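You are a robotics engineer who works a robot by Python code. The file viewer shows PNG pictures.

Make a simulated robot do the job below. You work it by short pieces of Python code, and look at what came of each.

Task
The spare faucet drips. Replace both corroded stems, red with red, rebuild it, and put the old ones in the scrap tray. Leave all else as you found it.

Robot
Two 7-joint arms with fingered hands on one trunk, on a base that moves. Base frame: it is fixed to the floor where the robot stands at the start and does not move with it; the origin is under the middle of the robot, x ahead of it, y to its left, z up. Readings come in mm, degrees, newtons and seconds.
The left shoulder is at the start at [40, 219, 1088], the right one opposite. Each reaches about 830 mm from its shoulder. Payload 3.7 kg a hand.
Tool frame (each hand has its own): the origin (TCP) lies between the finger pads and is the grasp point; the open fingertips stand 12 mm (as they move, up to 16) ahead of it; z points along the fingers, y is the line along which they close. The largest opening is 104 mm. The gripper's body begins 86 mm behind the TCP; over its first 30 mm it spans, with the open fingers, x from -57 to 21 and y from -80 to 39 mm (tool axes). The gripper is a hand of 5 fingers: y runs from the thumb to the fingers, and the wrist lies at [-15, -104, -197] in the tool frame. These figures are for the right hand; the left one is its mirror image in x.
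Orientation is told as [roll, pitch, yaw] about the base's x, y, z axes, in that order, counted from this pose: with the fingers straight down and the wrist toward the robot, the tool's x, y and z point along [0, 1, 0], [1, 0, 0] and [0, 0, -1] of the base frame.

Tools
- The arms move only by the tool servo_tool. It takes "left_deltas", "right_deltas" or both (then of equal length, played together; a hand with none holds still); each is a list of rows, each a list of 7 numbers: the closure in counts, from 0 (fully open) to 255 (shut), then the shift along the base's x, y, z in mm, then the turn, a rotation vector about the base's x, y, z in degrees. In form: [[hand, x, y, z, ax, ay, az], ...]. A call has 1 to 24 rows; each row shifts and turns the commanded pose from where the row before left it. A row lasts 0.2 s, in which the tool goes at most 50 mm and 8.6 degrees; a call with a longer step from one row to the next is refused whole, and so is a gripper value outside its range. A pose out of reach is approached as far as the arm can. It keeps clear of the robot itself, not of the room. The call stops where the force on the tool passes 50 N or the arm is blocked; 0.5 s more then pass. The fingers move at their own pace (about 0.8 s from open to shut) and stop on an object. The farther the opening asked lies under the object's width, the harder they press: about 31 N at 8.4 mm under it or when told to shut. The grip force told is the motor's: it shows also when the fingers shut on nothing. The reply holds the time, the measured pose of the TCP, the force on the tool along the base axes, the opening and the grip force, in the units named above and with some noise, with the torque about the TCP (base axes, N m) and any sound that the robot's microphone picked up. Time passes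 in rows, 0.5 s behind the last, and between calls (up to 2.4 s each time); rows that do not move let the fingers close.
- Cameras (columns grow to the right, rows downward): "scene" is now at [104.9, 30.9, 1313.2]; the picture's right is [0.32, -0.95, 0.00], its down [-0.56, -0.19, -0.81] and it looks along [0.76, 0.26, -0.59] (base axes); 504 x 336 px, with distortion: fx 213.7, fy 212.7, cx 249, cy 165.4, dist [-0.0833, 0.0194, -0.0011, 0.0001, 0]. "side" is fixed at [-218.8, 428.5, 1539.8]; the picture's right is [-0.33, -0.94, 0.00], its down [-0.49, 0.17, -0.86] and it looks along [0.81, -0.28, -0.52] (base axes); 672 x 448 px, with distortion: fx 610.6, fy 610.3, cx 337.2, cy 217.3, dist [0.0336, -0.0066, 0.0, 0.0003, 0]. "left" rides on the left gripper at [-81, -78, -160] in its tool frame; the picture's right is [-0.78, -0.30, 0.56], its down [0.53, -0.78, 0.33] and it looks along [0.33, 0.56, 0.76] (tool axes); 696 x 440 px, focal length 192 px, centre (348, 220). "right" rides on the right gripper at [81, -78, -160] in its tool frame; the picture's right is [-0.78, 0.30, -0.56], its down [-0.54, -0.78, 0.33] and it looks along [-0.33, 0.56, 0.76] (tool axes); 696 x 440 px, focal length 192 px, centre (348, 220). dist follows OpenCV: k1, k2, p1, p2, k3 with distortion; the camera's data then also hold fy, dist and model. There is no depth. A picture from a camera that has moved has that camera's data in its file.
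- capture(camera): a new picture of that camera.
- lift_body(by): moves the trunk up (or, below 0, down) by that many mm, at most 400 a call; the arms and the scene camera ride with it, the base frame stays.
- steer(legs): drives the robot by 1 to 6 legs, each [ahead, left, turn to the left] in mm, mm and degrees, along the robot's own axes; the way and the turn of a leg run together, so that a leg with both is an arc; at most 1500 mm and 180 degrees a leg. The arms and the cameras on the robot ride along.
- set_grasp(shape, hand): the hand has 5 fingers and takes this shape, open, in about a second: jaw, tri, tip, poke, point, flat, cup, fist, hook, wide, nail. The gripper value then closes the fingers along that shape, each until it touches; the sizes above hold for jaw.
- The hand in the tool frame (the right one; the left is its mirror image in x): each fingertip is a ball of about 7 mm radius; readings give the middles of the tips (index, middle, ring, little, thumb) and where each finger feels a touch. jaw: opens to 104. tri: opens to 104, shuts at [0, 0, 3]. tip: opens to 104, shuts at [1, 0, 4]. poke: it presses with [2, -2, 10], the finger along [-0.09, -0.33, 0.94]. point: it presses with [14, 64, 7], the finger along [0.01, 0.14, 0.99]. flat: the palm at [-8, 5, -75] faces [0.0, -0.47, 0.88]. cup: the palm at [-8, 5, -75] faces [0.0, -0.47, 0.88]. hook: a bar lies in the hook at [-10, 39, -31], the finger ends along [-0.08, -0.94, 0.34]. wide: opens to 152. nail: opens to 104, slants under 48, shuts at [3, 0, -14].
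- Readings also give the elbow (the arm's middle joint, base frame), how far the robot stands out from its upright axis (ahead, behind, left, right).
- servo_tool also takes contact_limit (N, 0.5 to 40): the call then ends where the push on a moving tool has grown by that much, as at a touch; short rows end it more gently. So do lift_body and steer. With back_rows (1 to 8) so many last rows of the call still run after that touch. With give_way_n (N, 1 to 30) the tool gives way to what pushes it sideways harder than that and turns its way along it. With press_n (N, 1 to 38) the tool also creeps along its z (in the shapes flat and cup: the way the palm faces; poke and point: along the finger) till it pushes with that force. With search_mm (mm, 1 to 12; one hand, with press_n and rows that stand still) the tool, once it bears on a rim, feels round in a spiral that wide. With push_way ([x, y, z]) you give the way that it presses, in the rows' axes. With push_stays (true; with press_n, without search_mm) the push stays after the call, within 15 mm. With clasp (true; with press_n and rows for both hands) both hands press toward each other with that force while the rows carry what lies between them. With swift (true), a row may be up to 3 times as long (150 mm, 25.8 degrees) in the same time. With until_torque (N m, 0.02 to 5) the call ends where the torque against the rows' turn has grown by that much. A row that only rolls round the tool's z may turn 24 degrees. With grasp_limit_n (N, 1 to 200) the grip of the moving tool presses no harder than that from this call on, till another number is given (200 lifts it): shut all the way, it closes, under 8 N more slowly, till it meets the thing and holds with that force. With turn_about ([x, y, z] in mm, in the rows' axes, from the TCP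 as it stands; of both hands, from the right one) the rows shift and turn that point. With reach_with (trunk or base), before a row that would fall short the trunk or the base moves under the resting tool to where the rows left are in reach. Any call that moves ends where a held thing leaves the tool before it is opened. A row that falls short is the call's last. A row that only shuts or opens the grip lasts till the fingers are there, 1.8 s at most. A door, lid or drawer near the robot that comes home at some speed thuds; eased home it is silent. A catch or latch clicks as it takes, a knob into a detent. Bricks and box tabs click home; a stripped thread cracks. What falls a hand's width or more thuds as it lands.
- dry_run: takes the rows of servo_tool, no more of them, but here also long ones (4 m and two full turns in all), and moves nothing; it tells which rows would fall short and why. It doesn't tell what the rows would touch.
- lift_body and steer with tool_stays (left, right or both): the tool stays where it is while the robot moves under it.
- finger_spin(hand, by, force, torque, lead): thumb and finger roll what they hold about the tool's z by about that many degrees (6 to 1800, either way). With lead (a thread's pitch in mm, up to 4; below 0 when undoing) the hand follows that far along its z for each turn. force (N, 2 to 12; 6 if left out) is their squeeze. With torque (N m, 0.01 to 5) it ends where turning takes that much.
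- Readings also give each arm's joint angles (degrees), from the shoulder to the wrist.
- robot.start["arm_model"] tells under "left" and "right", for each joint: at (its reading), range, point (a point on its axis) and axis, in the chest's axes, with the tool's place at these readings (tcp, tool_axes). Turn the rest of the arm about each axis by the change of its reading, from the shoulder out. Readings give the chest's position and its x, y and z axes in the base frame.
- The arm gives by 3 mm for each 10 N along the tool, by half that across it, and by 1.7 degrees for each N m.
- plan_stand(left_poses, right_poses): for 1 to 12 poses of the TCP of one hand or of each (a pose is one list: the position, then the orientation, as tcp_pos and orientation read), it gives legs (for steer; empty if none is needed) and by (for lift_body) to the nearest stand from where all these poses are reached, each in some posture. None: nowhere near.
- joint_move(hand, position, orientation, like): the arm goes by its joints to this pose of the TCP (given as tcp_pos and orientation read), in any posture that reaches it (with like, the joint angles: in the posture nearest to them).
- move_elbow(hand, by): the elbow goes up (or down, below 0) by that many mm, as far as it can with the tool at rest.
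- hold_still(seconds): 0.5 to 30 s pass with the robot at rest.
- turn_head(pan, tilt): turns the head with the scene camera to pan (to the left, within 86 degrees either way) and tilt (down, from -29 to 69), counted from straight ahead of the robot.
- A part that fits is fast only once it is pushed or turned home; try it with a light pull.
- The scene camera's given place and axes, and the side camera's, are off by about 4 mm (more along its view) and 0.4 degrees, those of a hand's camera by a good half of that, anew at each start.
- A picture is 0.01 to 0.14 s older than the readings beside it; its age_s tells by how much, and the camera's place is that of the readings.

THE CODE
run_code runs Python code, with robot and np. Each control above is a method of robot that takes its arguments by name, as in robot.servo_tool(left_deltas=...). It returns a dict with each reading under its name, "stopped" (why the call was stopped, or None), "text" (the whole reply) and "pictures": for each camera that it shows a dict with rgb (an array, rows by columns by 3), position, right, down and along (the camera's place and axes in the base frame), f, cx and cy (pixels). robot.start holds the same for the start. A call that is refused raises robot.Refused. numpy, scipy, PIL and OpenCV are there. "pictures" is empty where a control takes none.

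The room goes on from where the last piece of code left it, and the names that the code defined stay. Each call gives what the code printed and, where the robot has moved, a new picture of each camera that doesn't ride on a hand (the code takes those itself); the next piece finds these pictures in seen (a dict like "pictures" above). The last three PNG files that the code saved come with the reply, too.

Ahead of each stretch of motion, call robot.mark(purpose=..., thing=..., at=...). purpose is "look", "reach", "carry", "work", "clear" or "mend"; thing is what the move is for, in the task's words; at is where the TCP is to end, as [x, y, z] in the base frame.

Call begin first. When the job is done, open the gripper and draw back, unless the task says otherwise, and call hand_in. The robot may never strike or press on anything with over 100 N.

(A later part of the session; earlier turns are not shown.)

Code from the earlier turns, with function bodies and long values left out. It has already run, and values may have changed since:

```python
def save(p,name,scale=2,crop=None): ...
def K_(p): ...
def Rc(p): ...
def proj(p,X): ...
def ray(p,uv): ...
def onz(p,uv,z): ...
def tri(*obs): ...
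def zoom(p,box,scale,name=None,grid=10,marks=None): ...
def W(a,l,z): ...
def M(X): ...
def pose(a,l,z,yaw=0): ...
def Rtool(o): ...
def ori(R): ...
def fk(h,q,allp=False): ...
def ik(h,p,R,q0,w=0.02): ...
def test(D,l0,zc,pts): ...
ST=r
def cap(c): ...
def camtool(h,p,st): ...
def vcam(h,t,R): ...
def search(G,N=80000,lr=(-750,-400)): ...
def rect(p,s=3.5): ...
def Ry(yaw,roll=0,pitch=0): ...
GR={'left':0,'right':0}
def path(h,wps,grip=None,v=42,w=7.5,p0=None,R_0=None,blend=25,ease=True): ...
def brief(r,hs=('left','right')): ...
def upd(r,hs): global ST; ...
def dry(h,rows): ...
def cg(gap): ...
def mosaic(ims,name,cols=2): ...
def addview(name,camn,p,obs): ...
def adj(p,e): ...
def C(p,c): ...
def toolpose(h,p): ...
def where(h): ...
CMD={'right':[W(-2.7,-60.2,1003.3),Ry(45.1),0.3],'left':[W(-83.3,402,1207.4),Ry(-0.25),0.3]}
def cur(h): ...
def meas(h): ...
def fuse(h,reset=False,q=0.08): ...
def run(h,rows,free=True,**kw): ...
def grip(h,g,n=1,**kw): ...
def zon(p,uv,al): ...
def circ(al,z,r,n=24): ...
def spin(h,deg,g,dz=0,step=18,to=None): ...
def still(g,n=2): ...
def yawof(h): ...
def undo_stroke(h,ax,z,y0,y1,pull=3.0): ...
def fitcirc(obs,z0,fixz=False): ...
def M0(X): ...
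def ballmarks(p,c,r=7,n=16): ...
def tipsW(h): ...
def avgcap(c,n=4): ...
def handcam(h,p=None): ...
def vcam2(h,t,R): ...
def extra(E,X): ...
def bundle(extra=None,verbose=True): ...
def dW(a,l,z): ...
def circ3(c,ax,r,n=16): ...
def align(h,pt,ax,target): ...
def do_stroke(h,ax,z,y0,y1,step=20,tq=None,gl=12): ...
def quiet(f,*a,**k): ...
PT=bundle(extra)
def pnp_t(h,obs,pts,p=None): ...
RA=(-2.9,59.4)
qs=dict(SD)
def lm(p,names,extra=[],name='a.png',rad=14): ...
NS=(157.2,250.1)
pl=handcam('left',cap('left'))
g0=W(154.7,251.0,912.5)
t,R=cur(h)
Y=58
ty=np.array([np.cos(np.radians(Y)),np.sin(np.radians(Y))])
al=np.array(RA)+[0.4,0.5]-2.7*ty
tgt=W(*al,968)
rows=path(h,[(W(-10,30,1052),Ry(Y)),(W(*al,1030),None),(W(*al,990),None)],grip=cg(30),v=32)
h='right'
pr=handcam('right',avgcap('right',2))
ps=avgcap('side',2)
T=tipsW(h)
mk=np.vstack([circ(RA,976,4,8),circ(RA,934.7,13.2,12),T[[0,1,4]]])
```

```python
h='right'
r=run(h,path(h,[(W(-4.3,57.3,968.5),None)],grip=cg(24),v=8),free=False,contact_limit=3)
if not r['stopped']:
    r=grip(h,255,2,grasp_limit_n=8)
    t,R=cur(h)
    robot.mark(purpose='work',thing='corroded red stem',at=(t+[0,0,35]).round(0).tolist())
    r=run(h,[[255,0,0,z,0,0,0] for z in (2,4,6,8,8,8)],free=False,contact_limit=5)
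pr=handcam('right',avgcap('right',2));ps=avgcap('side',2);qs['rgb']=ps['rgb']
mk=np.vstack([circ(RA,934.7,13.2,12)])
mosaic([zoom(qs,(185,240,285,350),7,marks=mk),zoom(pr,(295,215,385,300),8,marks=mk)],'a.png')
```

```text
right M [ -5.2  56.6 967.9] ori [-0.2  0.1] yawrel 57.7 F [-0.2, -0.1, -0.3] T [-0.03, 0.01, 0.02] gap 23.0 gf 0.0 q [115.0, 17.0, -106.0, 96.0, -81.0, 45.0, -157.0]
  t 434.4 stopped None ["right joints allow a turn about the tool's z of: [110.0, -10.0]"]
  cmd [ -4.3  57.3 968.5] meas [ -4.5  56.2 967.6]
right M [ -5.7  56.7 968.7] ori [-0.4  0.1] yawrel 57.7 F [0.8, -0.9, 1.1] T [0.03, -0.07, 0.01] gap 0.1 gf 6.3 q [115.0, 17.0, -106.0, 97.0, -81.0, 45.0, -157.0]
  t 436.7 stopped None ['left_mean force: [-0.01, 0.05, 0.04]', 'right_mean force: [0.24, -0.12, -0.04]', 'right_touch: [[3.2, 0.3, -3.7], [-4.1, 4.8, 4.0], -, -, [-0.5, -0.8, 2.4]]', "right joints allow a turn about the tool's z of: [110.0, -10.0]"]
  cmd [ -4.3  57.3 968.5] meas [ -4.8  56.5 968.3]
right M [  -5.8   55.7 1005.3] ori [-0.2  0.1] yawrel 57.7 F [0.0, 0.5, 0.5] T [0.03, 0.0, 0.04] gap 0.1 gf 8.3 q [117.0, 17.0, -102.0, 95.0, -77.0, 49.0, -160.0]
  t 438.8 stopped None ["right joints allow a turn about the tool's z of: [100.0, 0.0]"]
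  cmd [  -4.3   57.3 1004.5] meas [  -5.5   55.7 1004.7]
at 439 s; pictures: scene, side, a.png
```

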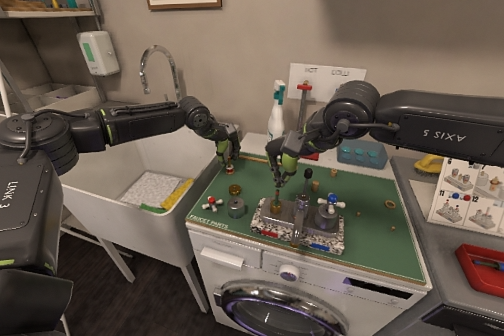

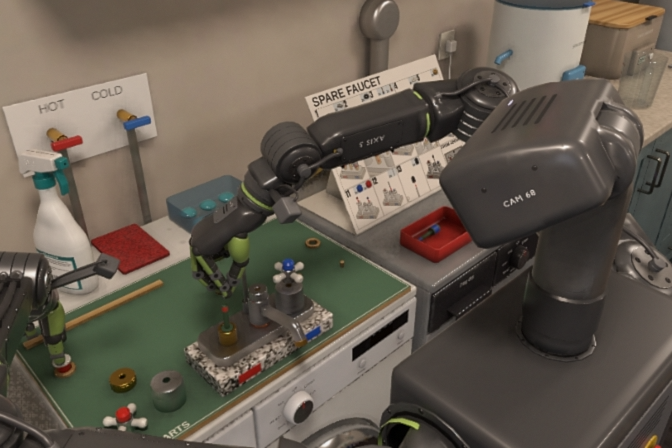

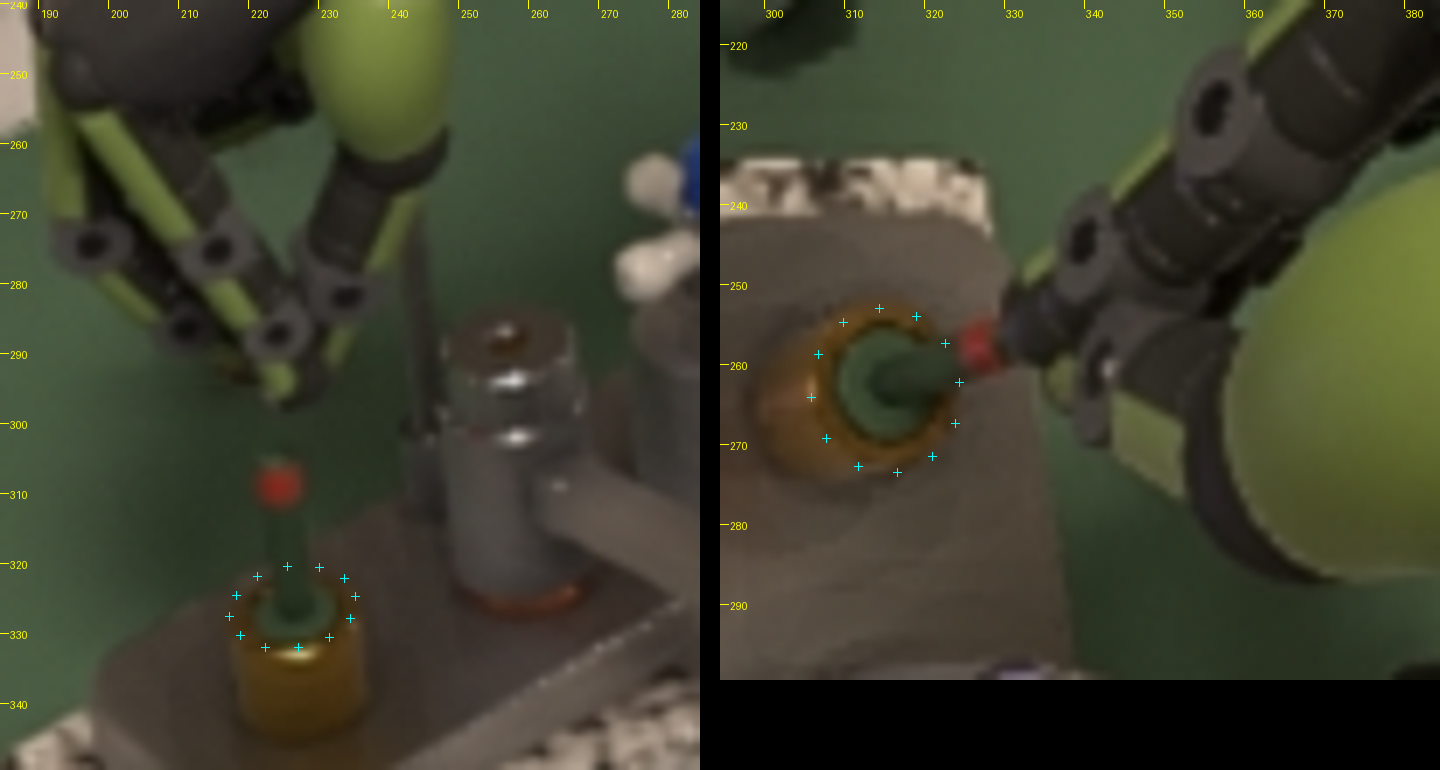

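```python
h='right';fuse(h,True);print(ST['right_fingertips'])
pr=handcam('right',avgcap('right',3))
lm(pr,['nut','knob','bc','pb'],[W(*RA,934.7),W(*RA,968),W(-1.5,166.4,900),W(70.5,197,877)])
```

```text
est [  -5.5   55.7 1004.7] [-0.32  0.06] 57.72 innov [-1.2 -1.6  0.2] [-0.1 -0.2 -0.2]
[[7.5, -3.2, 1.7], [-9.3, 4.0, 2.9], [-25.2, -3.7, -65.5], [-36.9, -5.2, -70.1], [-0.8, -4.0, 2.6]]
nut 338.4 312.1
knob 388.7 305.8
bc 356.5 383.6
pb 390.3 307.0
x0 316.0 261.8
x1 328.3 257.2
x2 299.7 198.3
x3 329.0 192.7
at 439 s; pictures: a.png
```

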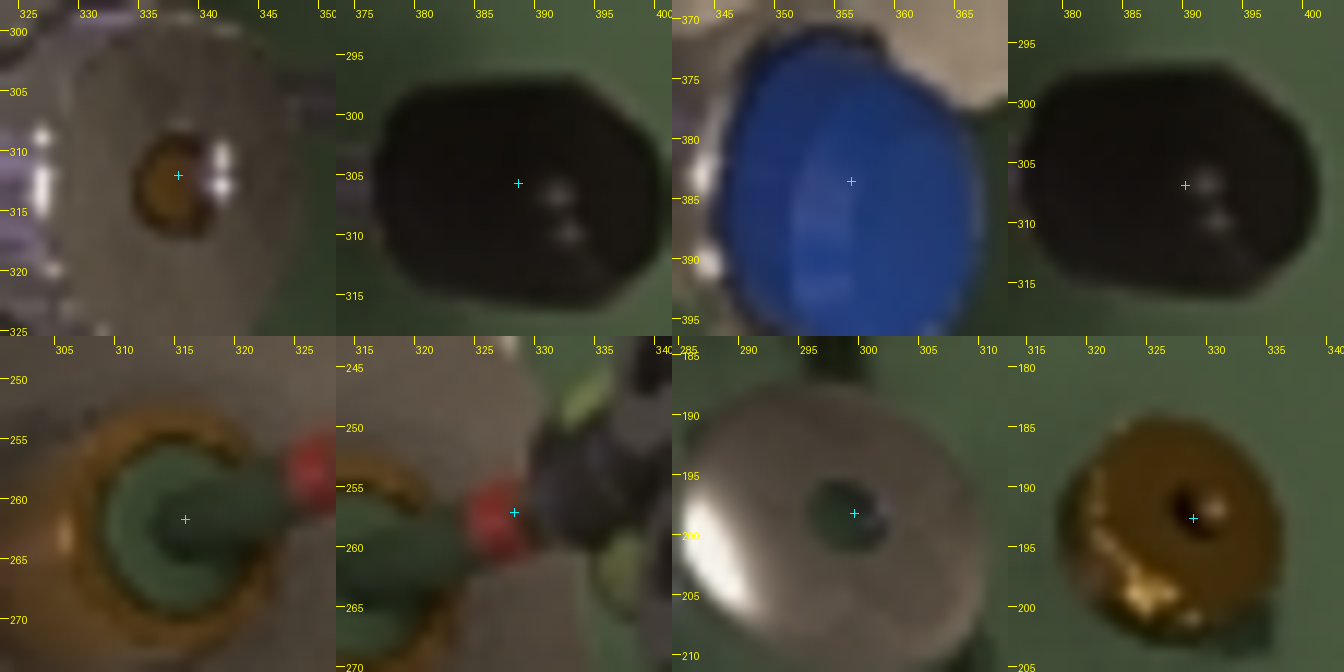

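```python
h='right'
x=pnp_t(h,[(337.8,312.9),(388.9,306.5),(315.3,262.1)],np.array([PT['nut'],PT['knob'],W(*RA,934.7)]))
t,R=cur(h);CMD[h][0]=t+x
tgt=W(-2.4,59.0,968.5)
robot.mark(purpose='mend',thing='corroded red stem',at=tgt.round(0).tolist())
r=robot.set_grasp(shape='tip',hand='right');upd(r,['right']);GR['right']=0
rows=path(h,[(tgt+[0,0,22],None),(tgt,None)],grip=lambda s: cg(max(22,60-70*s)),v=8)
r=run(h,rows,free=False,contact_limit=3)
pr=handcam('right',avgcap('right',2));ps=avgcap('side',2);qs['rgb']=ps['rgb']
T=tipsW(h);print(ST['right_fingertips'])
mk=np.vstack([circ(RA,976,4,8),circ(RA,934.7,13.2,12),T[[0,4]]])
mosaic([zoom(qs,(190,270,270,350),9,marks=mk),zoom(pr,(305,220,375,290),10,marks=mk)],'a.png')
```

```text
shift [ 0.8   0.48 -0.39] res [ 0.2 -0.1 -0.4 -0.   0.3  0.1]
right M [  -6.1   55.9 1005.2] ori [-0.2  0.1] yawrel 57.7 F [-0.8, 0.0, 0.9] T [-0.04, -0.05, -0.01] gap 95.9 gf 0.0 q [117.0, 17.0, -102.0, 95.0, -77.0, 49.0, -160.0]
  t 439.7 stopped None []
right M [ -4.8  59.3 968.8] ori [-0.2  0.1] yawrel 57.7 F [-0.3, 0.2, 0.0] T [0.0, -0.01, -0.01] gap 20.2 gf 0.1 q [115.0, 16.0, -106.0, 96.0, -81.0, 44.0, -157.0]
  t 441.8 stopped None ["right joints allow a turn about the tool's z of: [100.0, -10.0]"]
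  cmd [ -2.4  59.  968.5] meas [ -4.8  60.  969. ]
[[-0.5, 18.1, 4.1], [-7.2, -3.5, -47.0], [-25.8, -8.2, -54.4], [-35.8, -7.9, -62.0], [0.5, -18.4, 3.8]]
at 442 s; pictures: scene, side, a.png
```

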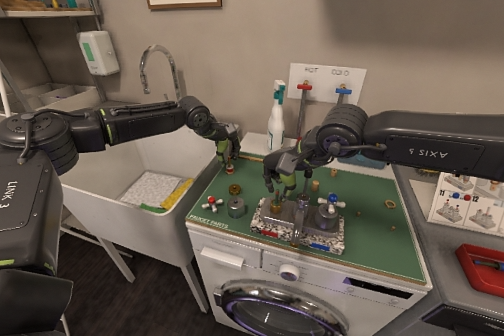

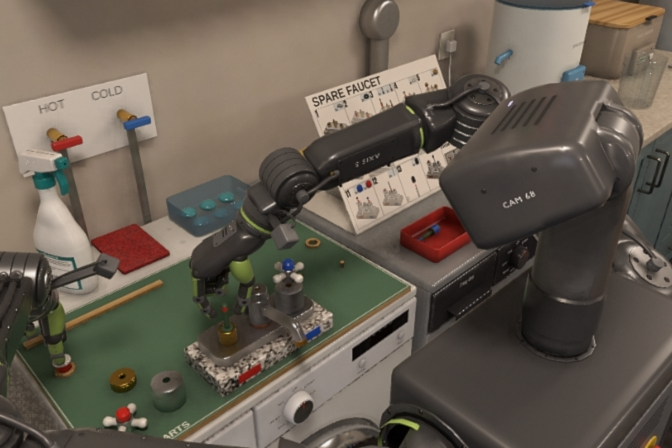

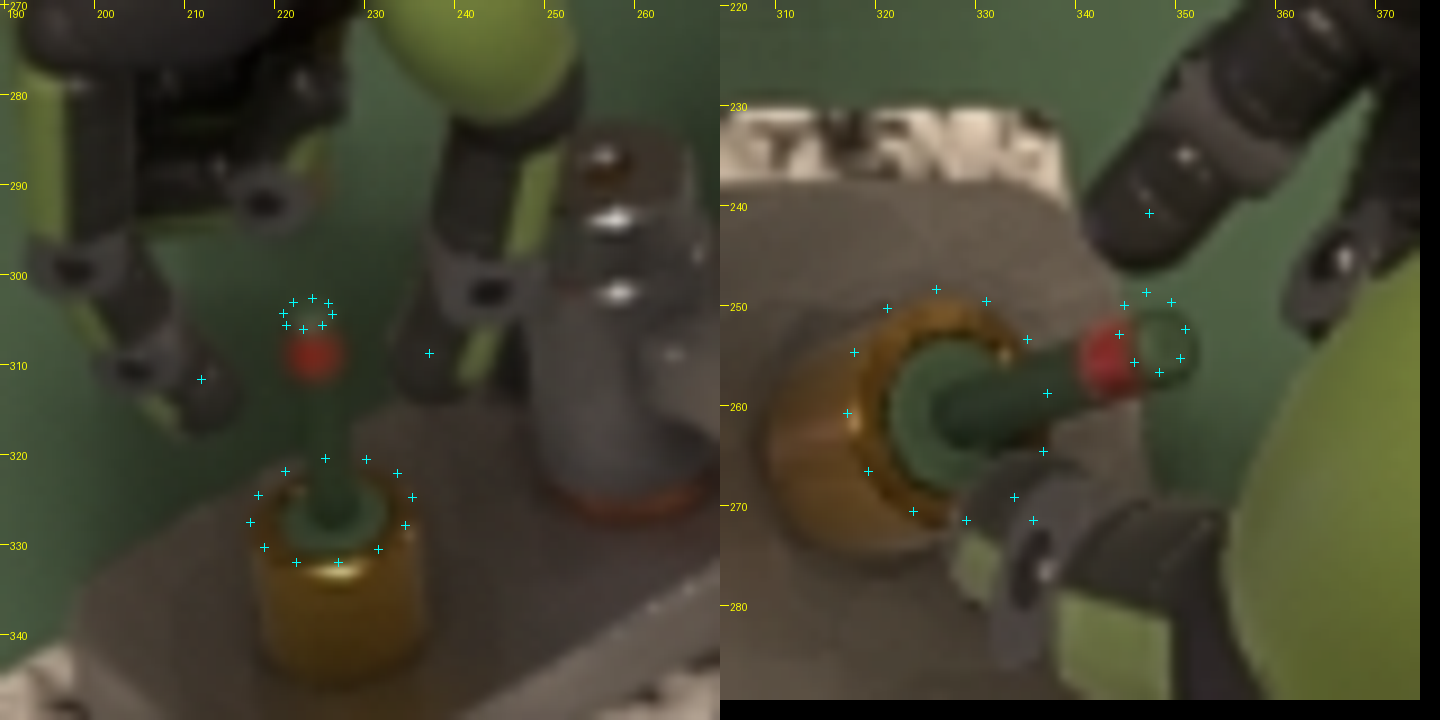

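```python
h='right'
x=pnp_t(h,[(348.6,254.2),(327.6,261.0)],np.array([W(*RA,976),W(*RA,934.7)]))
t,R=cur(h);t=t+x;CMD[h][0]=t
rel=R.T@(W(*RA,965)-t);print('stem in tool',rel.round(1))
d=R@np.array([rel[0]-0.4,rel[1],0])
rows=[[cg(18),d[0],d[1],0,0,0,0],[cg(18),0,0,0,0,0,0],[255,0,0,0,0,0,0],[255,0,0,0,0,0,0]]
r=run(h,rows,free=False,grasp_limit_n=7.5)
print(ST['right_fingertips'])
pr=handcam('right',avgcap('right',2));ps=avgcap('side',2);qs['rgb']=ps['rgb']
T=tipsW(h)
mk=np.vstack([circ(RA,976,4,8),circ(RA,934.7,13.2,12),T[[0,4]]])
mosaic([zoom(qs,(190,270,270,350),9,marks=mk),zoom(pr,(305,220,375,290),10,marks=mk)],'a.png')
```

```text
shift [-0.16  1.32 -0.14] res [-0.4 -0.2  0.3 -0.1]
stem in tool [-0.2 -1.   3.4]
right M [ -5.1  60.2 969.1] ori [-0.2  0. ] yawrel 57.7 F [0.3, 0.2, 1.1] T [0.03, -0.03, 0.01] gap 4.5 gf 7.5 q [115.0, 16.0, -106.0, 96.0, -81.0, 44.0, -157.0]
  t 443.7 stopped None ['left_mean force: [0.21, -0.1, 0.17]', 'right_mean force: [-0.16, 0.14, 0.38]', 'right_touch: [[0.0, 3.4, 4.3], -, -, -, [-0.7, -4.6, 2.5]]', "right joints allow a turn about the tool's z of: [110.0, -10.0]"]
  cmd [ -2.6  59.2 968.4] meas [ -4.1  59.8 968.8]
[[1.8, 6.8, 4.0], [-8.1, -4.6, -52.4], [-25.4, -6.7, -61.2], [-36.3, -7.8, -66.6], [0.4, -10.3, 2.3]]
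at 444 s; pictures: scene, side, a.png
```

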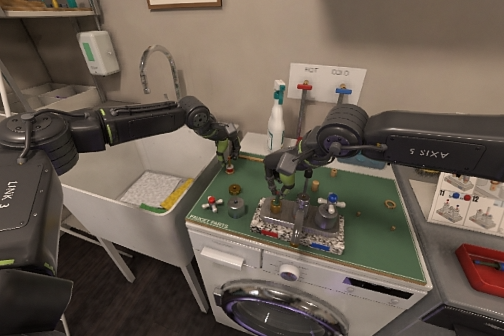

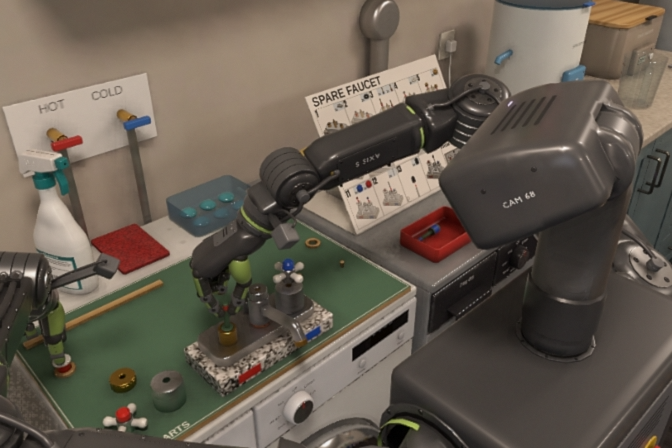

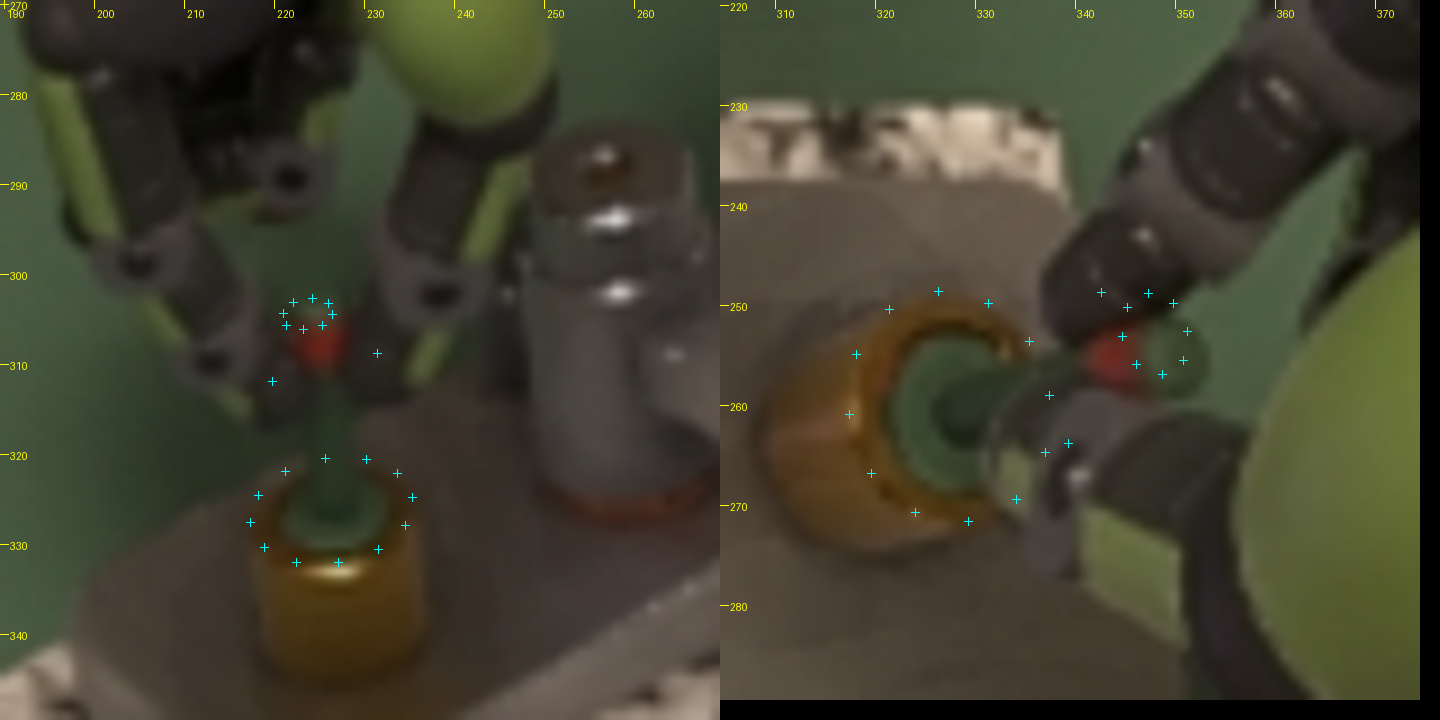

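```python
h='right';t,R=cur(h)
robot.mark(purpose='work',thing='corroded red stem',at=(t+[0,0,36]).round(0).tolist())
r=run(h,[[255,0,0,z,0,0,0] for z in (2,4,6,8,8,8)],free=False,contact_limit=5)
print(ST['right_fingertips'])
pr=handcam('right',cap('right'));ps=cap('side');qs['rgb']=ps['rgb']
mk=np.vstack([circ(RA,934.7,13.2,12)])
mosaic([zoom(qs,(190,260,270,350),8,marks=mk),zoom(pr,(295,220,375,290),10,marks=mk)],'a.png')
```

```text
right M [  -1.9   59.  1004.9] ori [-0.2  0.1] yawrel 57.7 F [0.3, 0.1, -0.9] T [0.01, 0.0, 0.01] gap 3.2 gf 2.8 q [117.0, 17.0, -103.0, 94.0, -76.0, 49.0, -160.0]
  t 445.7 stopped None ['right_touch: [[-0.4, 2.9, 4.2], -, -, -, [-0.8, -5.1, 3.4]]', "right joints allow a turn about the tool's z of: [100.0, 0.0]"]
  cmd [  -2.6   59.2 1004.4] meas [  -2.3   59.  1005.4]
[[0.6, 8.1, 4.1], [-8.4, -2.8, -55.3], [-24.7, -4.4, -62.8], [-36.2, -6.8, -67.7], [-0.7, -10.1, 2.9]]
at 446 s; pictures: scene, side, a.png
```

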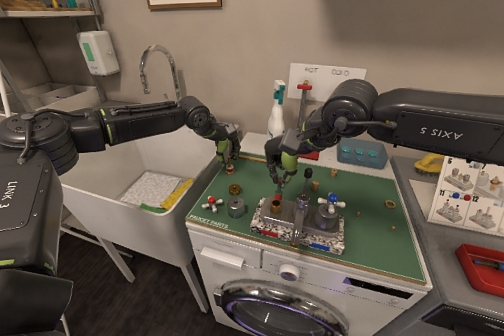

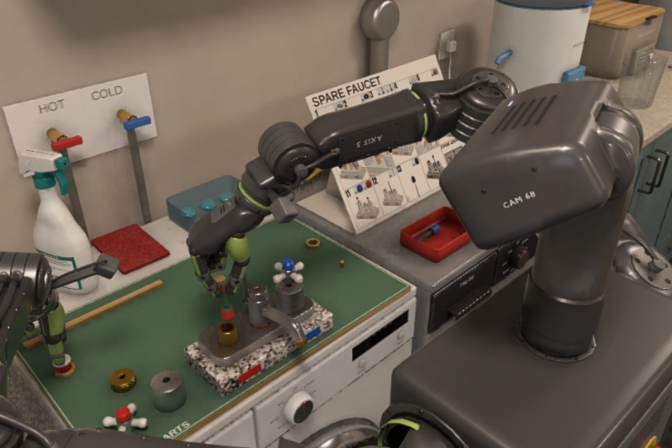

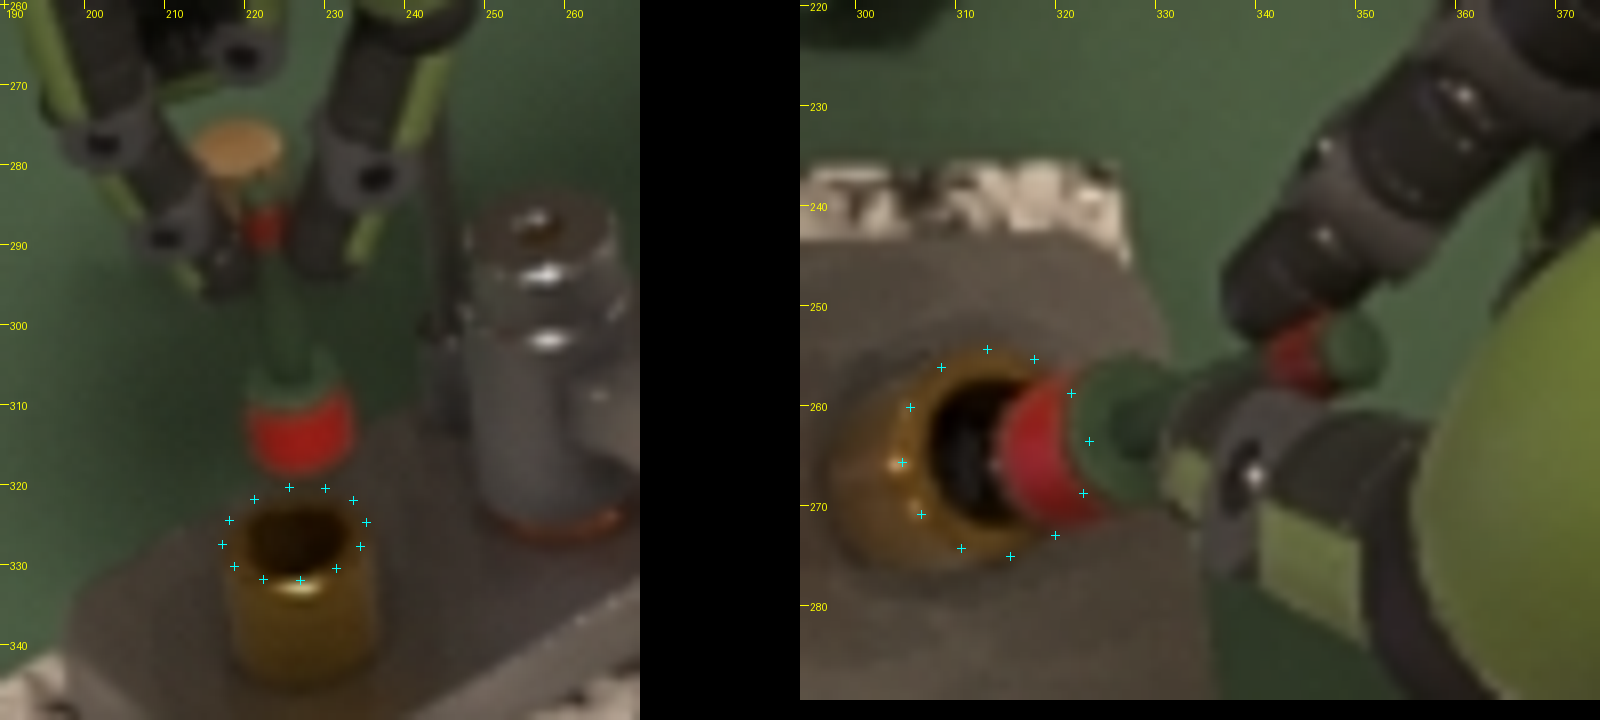

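```python
h='right';fuse(h);t,R=cur(h)
robot.mark(purpose='carry',thing='corroded red stem, to the scrap tray',at=W(-10,-458,899).round(0).tolist())
rows=path(h,[(W(-8,50,1050),None),(W(-14,10,1068),Ry(54)),(W(-16,-110,1068),Ry(40)),(W(-12,-380,985),Ry(5,-32)),(W(-10,-450,935),Ry(0,-42)),(W(-10,-456,920),None)],v=30,w=6)
dry(h,rows[:24])
r=run(h,rows)
print(ST['right_fingertips'])
pr=handcam('right',cap('right'));ps=cap('side');qs['rgb']=ps['rgb']
mosaic([zoom(qs,(385,185,485,275),7),zoom(pr,(270,190,400,320),5.5)],'a.png')
```

```text
est [  -2.4   59.1 1004.9] [-0.33  0.05] 57.71 innov [ 0.3 -0.2  1. ] [ 0. -0. -0.]
every row is in reach
right fingertips at the last pose, as now bent (base frame): [[702.0, -120.0, 916.0], [678.0, -95.0, 966.0], [680.0, -102.0, 983.0], [680.0, -107.0, 994.0], [684.0, -128.0, 917.0]]
right M [ -10.  -431.3  947.6] ori [-39.2   0.5] yawrel 1.1 F [-0.3, 0.6, 0.3] T [-0.01, -0.05, 0.01] gap 0.0 gf 5.0 q [127.0, 69.0, -126.0, 123.0, -132.0, 84.0, -138.0]
  t 450.3 stopped stopped in row 22 (right hand): the held thing left the tool; the commanded pose is now the measured one ["right joints allow a turn about the tool's z of: [100.0, -20.0]", 'stopped in row 22 (right hand): the held thing left the tool; the commanded pose is now the measured one']
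  est [  -9.6 -431.7  947.2] [-39.22   0.45] 1.13 innov [ 0.4 24.4 27.3] [2.4 1.6 1.1]
[[0.3, 4.9, 5.6], [-9.6, -3.8, -47.7], [-25.6, -6.8, -55.8], [-35.7, -9.0, -62.0], [-0.1, -6.9, 4.4]]
at 451 s; pictures: scene, side, a.png
```

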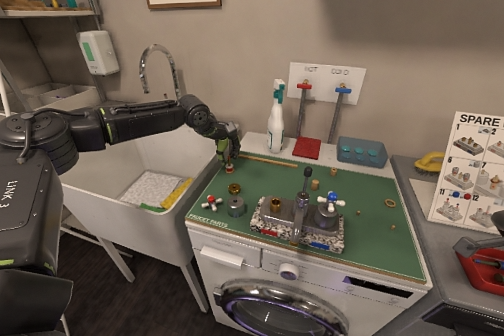

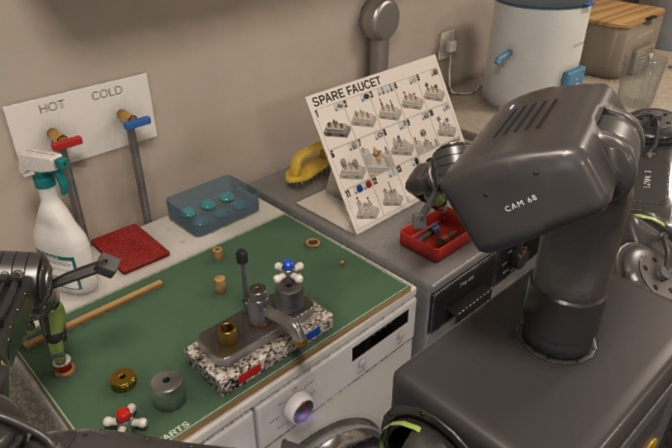

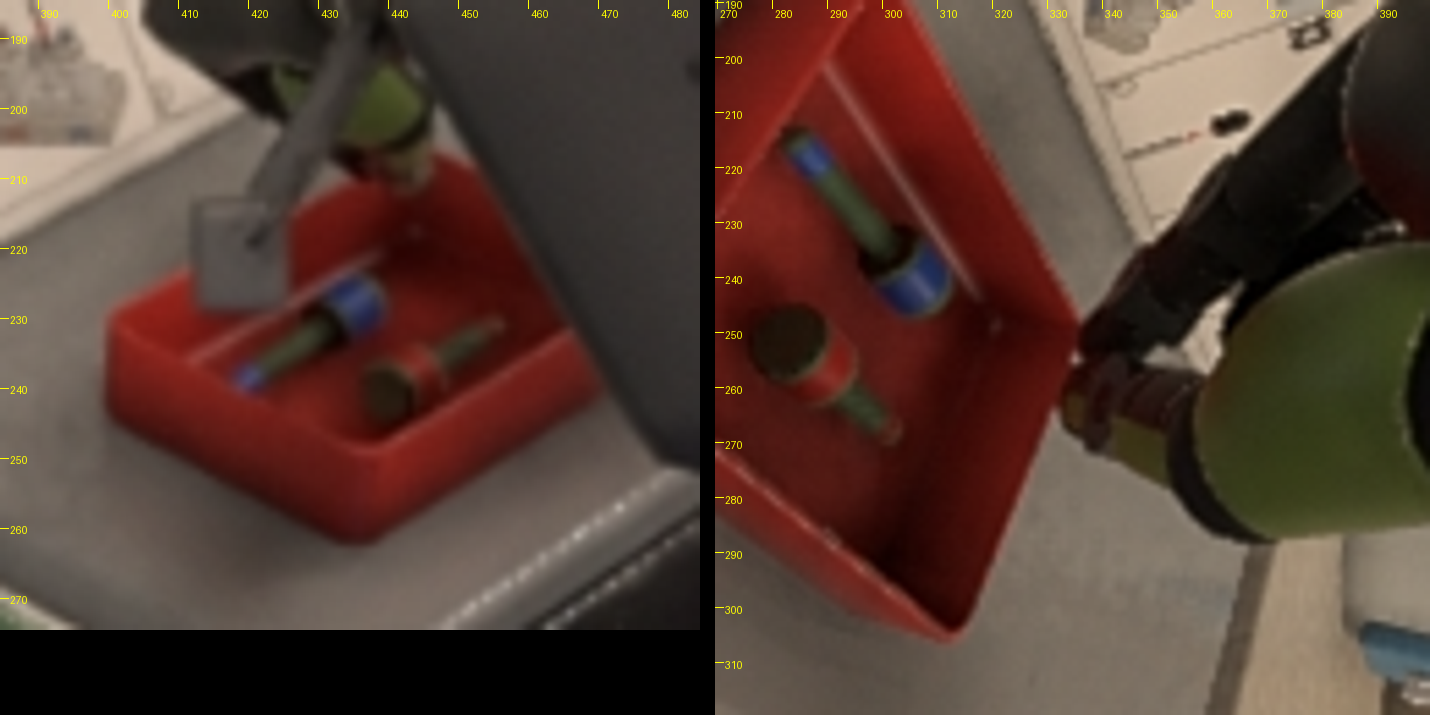

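```python
h='right';t,R=cur(h)
park=W(-60,-360,1030)
robot.mark(purpose='clear',thing='scrap tray',at=park.round(0).tolist())
r=run(h,path(h,[(W(-20,-410,985),Ry(1,-25)),(park,Ry(5,-5))],grip=cg(60),v=30))
h='left';fuse(h)
pl=handcam('left',avgcap('left',3));ps=avgcap('side',2);qs['rgb']=ps['rgb']
T=tipsW(h);print(ST['left_fingertips'])
mk=np.vstack([circ(NS,922,4,8),circ(NS,883.8,12.75,12),T[[0,1,4]]])
mosaic([zoom(qs,(30,315,90,385),11,marks=mk),zoom(pl,(325,220,390,285),12,marks=mk)],'a.png')
```

```text
right M [ -61.4 -358.8 1031.4] ori [-5.2 -0.3] yawrel 5.1 F [0.3, 0.7, -0.3] T [-0.01, -0.01, 0.0] gap 59.0 gf 0.0 q [138.0, 80.0, -110.0, 123.0, -95.0, 81.0, -144.0]
  t 452.8 stopped None ["right joints allow a turn about the tool's z of: [320.0, -20.0]"]
  est [ -60.8 -359.6 1030.5] [-5.12 -0.19] 5.04 innov [-1.4  0.7  0.9] [-0.  -0.4  0.1]
  est [154.9 250.9 912.8] [ 0.11 -0.03] -14.99 innov [ 0.3 -0.9 -0.1] [ 0.1  0.  -0. ]
[[-7.9, 22.5, 3.5], [8.4, 22.9, 4.5], [25.2, -7.6, -56.6], [36.0, -8.8, -61.3], [1.3, -24.1, 3.5]]
at 453 s; pictures: scene, side, a.png
```

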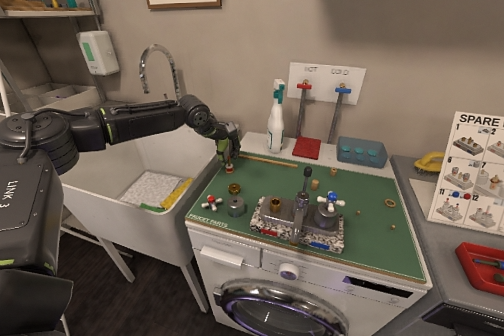

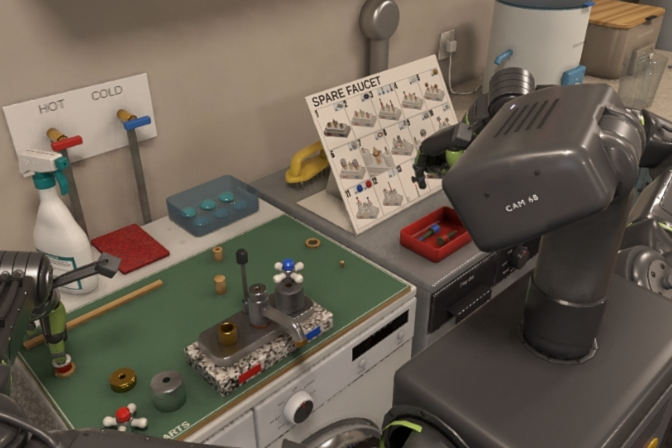

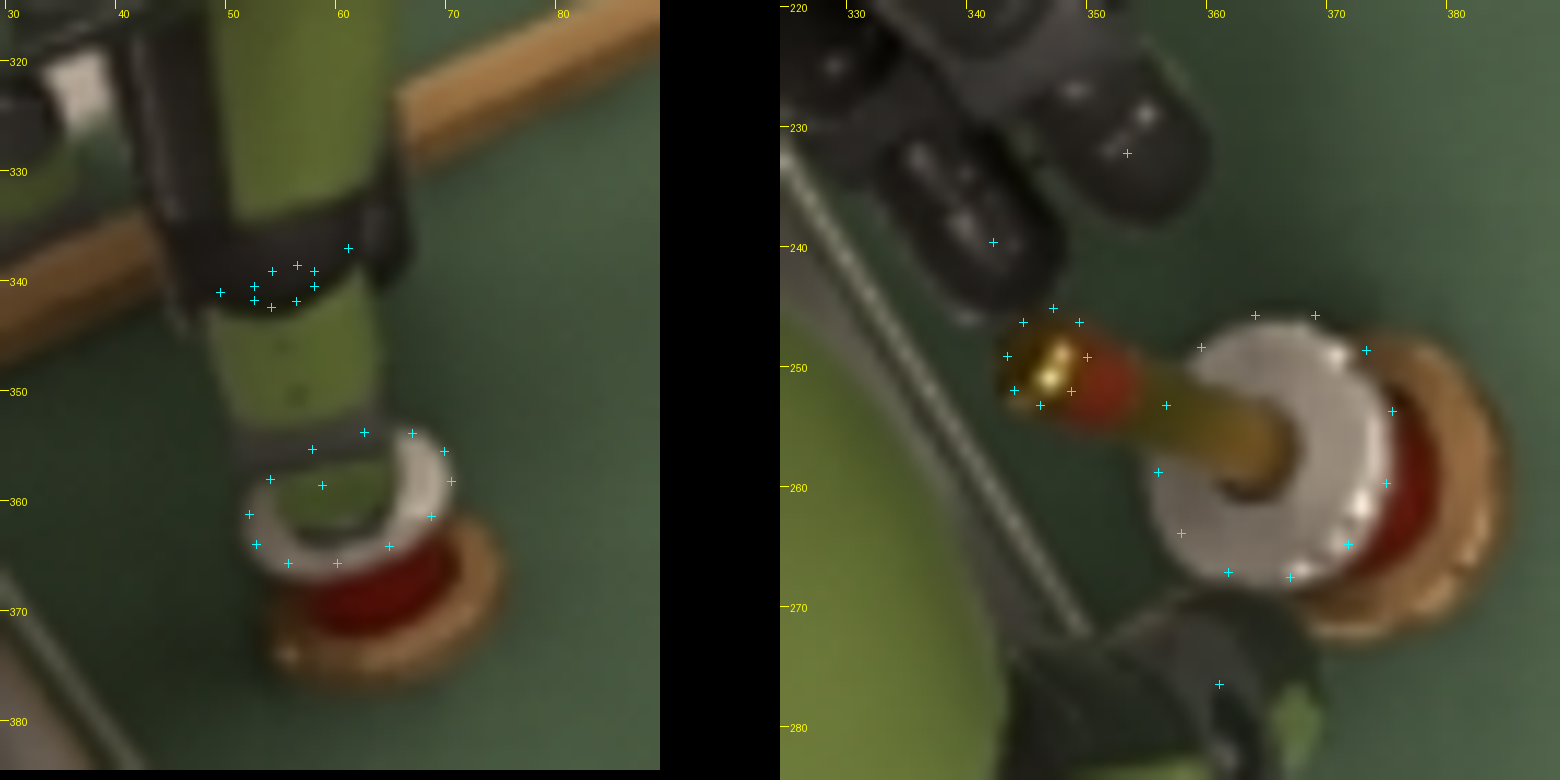

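```python
h='left'
r=grip(h,255,2,grasp_limit_n=6)
print(ST['left_fingertips'])
pl=handcam('left',cap('left'));ps=cap('side');qs['rgb']=ps['rgb']
T=tipsW(h)
mk=np.vstack([circ(NS,922,4,8),circ(NS,883.8,12.75,12),T[[0,1,4]]])
mosaic([zoom(qs,(30,315,90,385),11,marks=mk),zoom(pl,(325,220,390,285),12,marks=mk)],'a.png')
```

```text
left M [154.5 250.3 912.1] ori [0.1 0. ] yawrel -15.0 F [-0.1, 0.2, 0.8] T [-0.01, 0.01, 0.01] gap 0.3 gf 6.3 q [108.0, 47.0, -113.0, 79.0, 92.0, -47.0, 20.0]
  t 455.4 stopped None ['left_mean force: [-0.19, 0.05, -0.16]', 'left_touch: [[-3.5, 1.9, 3.0], [3.8, 2.0, 1.5], -, -, [0.5, -2.4, 1.2]]', 'right_mean force: [-0.06, 0.09, 0.14]', "left joints allow a turn about the tool's z of: [70.0, -120.0]"]
  cmd [154.9 250.9 912.8] meas [154.7 251.4 912.3]
[[-9.8, 2.1, 3.7], [8.5, 0.2, 2.3], [24.5, -7.1, -63.5], [36.2, -8.1, -68.5], [0.0, -7.4, 2.1]]
at 455 s; pictures: scene, side, a.png
```

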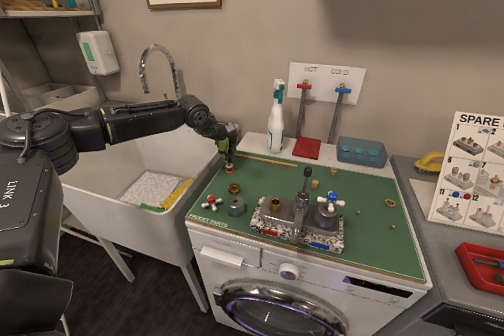

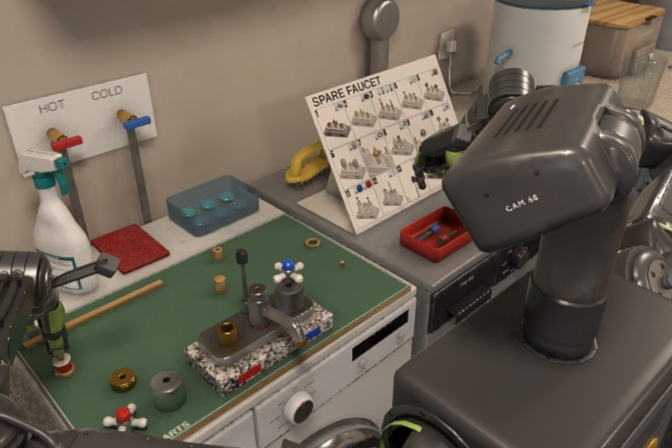

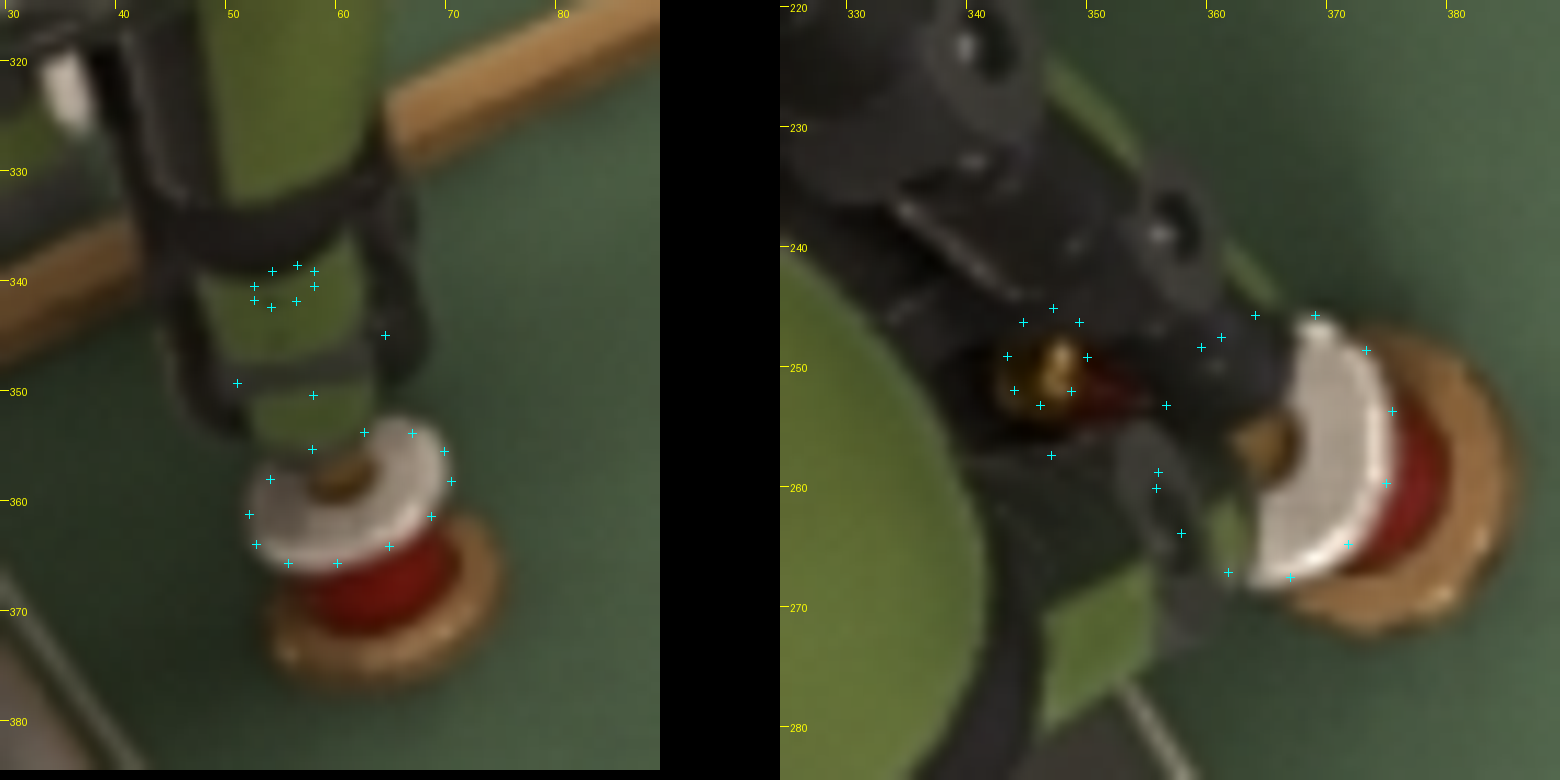

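```python
h='left';t,R=cur(h)
robot.mark(purpose='carry',thing='new red stem',at=W(-4.5,60,963).round(0).tolist())
r=run(h,[[255,0,0,z,0,0,0] for z in (2,3,4,4,3)],free=False)
print(ST['left_fingertips'])
pl=handcam('left',cap('left'));ps=cap('side');qs['rgb']=ps['rgb']
mk=np.vstack([circ(NS,922+16,4,8),circ(NS,883.8+16,12.75,12)])
mosaic([zoom(qs,(30,315,90,385),11,marks=mk),zoom(pl,(325,220,390,285),12,marks=mk)],'a.png')
```

```text
left M [155.2 249.6 928.9] ori [0.1 0. ] yawrel -15.0 F [-0.8, 0.7, -1.1] T [0.0, -0.02, 0.02] gap 0.3 gf 6.2 q [109.0, 47.0, -112.0, 79.0, 93.0, -49.0, 19.0]
  t 456.8 stopped None ['left_touch: [[-4.0, 3.1, -0.1], [3.7, 2.8, 0.1], -, -, [-0.6, -1.5, 1.6]]', "left joints allow a turn about the tool's z of: [60.0, -120.0]"]
  cmd [154.9 250.9 928.8] meas [155.3 250.6 929.2]
[[-9.0, -0.5, 2.9], [8.5, 0.2, 2.3], [25.5, -3.3, -65.0], [37.7, -6.1, -70.2], [0.9, -7.1, 1.9]]
at 457 s; pictures: scene, side, a.png
```

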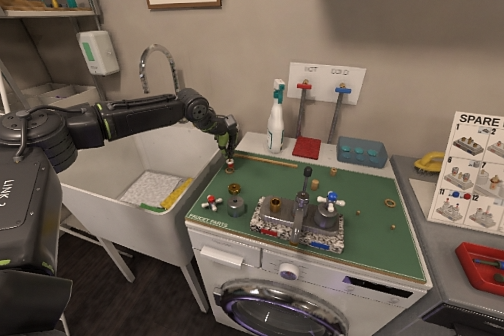

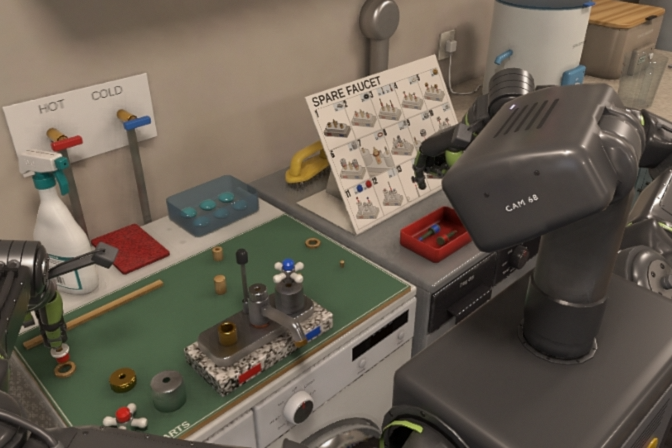

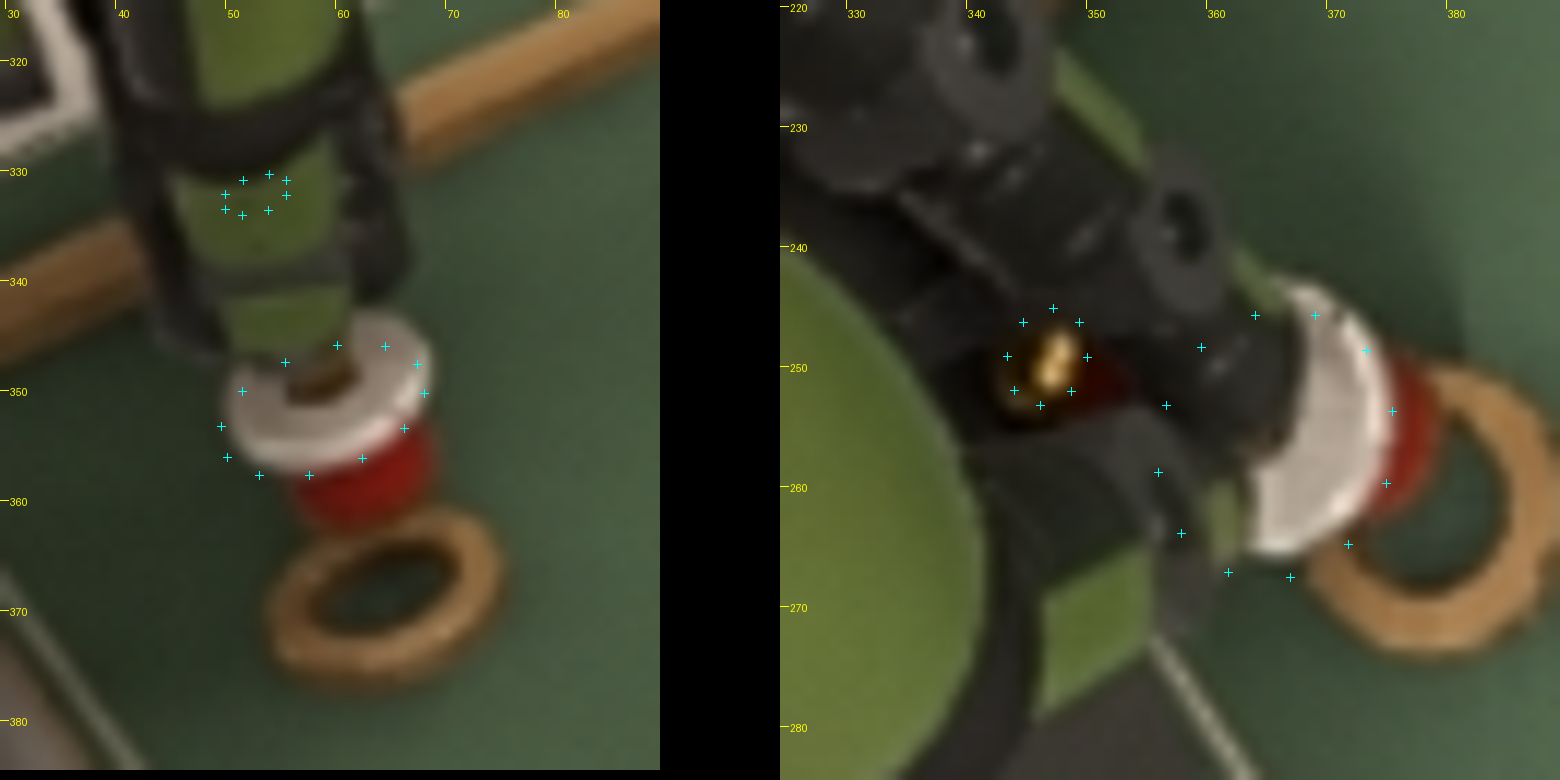

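```python
h='left';fuse(h);t,R=cur(h);pl=handcam('left',pl)
Wc,res=tri((qs,(59.2,349.6)),(pl,(364.9,253.9)));print(M(Wc),res)
top=onz(pl,(346.3,250.2),t[2]+9.3);print(M(top))
Wc2=onz(pl,(364.9,253.9),t[2]+9.3-38.5);print(M(Wc2))
ax=top-Wc2;ax/=np.linalg.norm(ax);print('tilt',np.degrees(np.arccos(ax[2])),(R.T@ax).round(3))
foot=top-61.5*ax
p1,R1=align(h,foot,ax,W(*RA,944));print(M(p1),ori(R1))
rows=path(h,[(W(130,215,965),None),(W(25,95,1003),R1),(p1+[0,0,5],None),(p1,None)],v=26)
r=run(h,rows+still(255,1))
print(ST['left_fingertips'])
pl=handcam('left',cap('left'));ps=avgcap('side',2);qs['rgb']=ps['rgb'];pc=cap('scene');qc=C(pc,'scene')
mk=np.vstack([circ(RA,934.7,10,12),circ(RA,944,9,12),circ(RA,967.3,12.75,12),circ(RA,1005.5,4,8)])
u,v=proj(qc,W(*RA,960))[0].astype(int)
mosaic([zoom(qs,(195,275,260,345),10,marks=mk),zoom(pl,(330,225,400,290),10,marks=mk),zoom(qc,(u-20,v-22,u+20,v+22),16,marks=mk)],'a.png',3)
```

```text
est [155.  250.8 928.9] [ 0.12 -0.03] -14.98 innov [ 0.4 -0.2  0.4] [0. 0. 0.]
[159.3 248.4 901.6] [[0.0, 0.0], [-0.0, -0.0]]
[156.9 251.  938.2]
[160.3 248.9 899.7]
tilt 5.910205281760832 [ 0.03  -0.099 -0.995]
[ -5.6  59.7 996.4] [1.71023698 5.65910288 9.29377036]
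left M [ -7.   58.9 996.3] ori [1.5 5.9] yawrel -15.0 F [-0.3, 0.5, -0.5] T [-0.02, 0.01, 0.01] gap 0.3 gf 5.9 q [126.0, 34.0, -110.0, 111.0, 89.0, -66.0, 63.0]
  t 459.6 stopped None ['left_touch: [[-3.1, 2.2, 1.5], [3.9, 4.9, 0.0], -, -, [0.0, 0.1, 0.2]]', "left joints allow a turn about the tool's z of: [150.0, -140.0]"]
  est [ -5.8  59.9 996.3] [1.67 5.75] -14.93 innov [-0.7  0.6 -0.2] [-0.1  0.2 -0.1]
[[-9.0, -0.5, 2.9], [9.1, -0.8, 2.9], [25.5, -3.3, -65.0], [37.7, -6.1, -70.2], [0.1, -5.7, 2.4]]
at 460 s; pictures: scene, side
```

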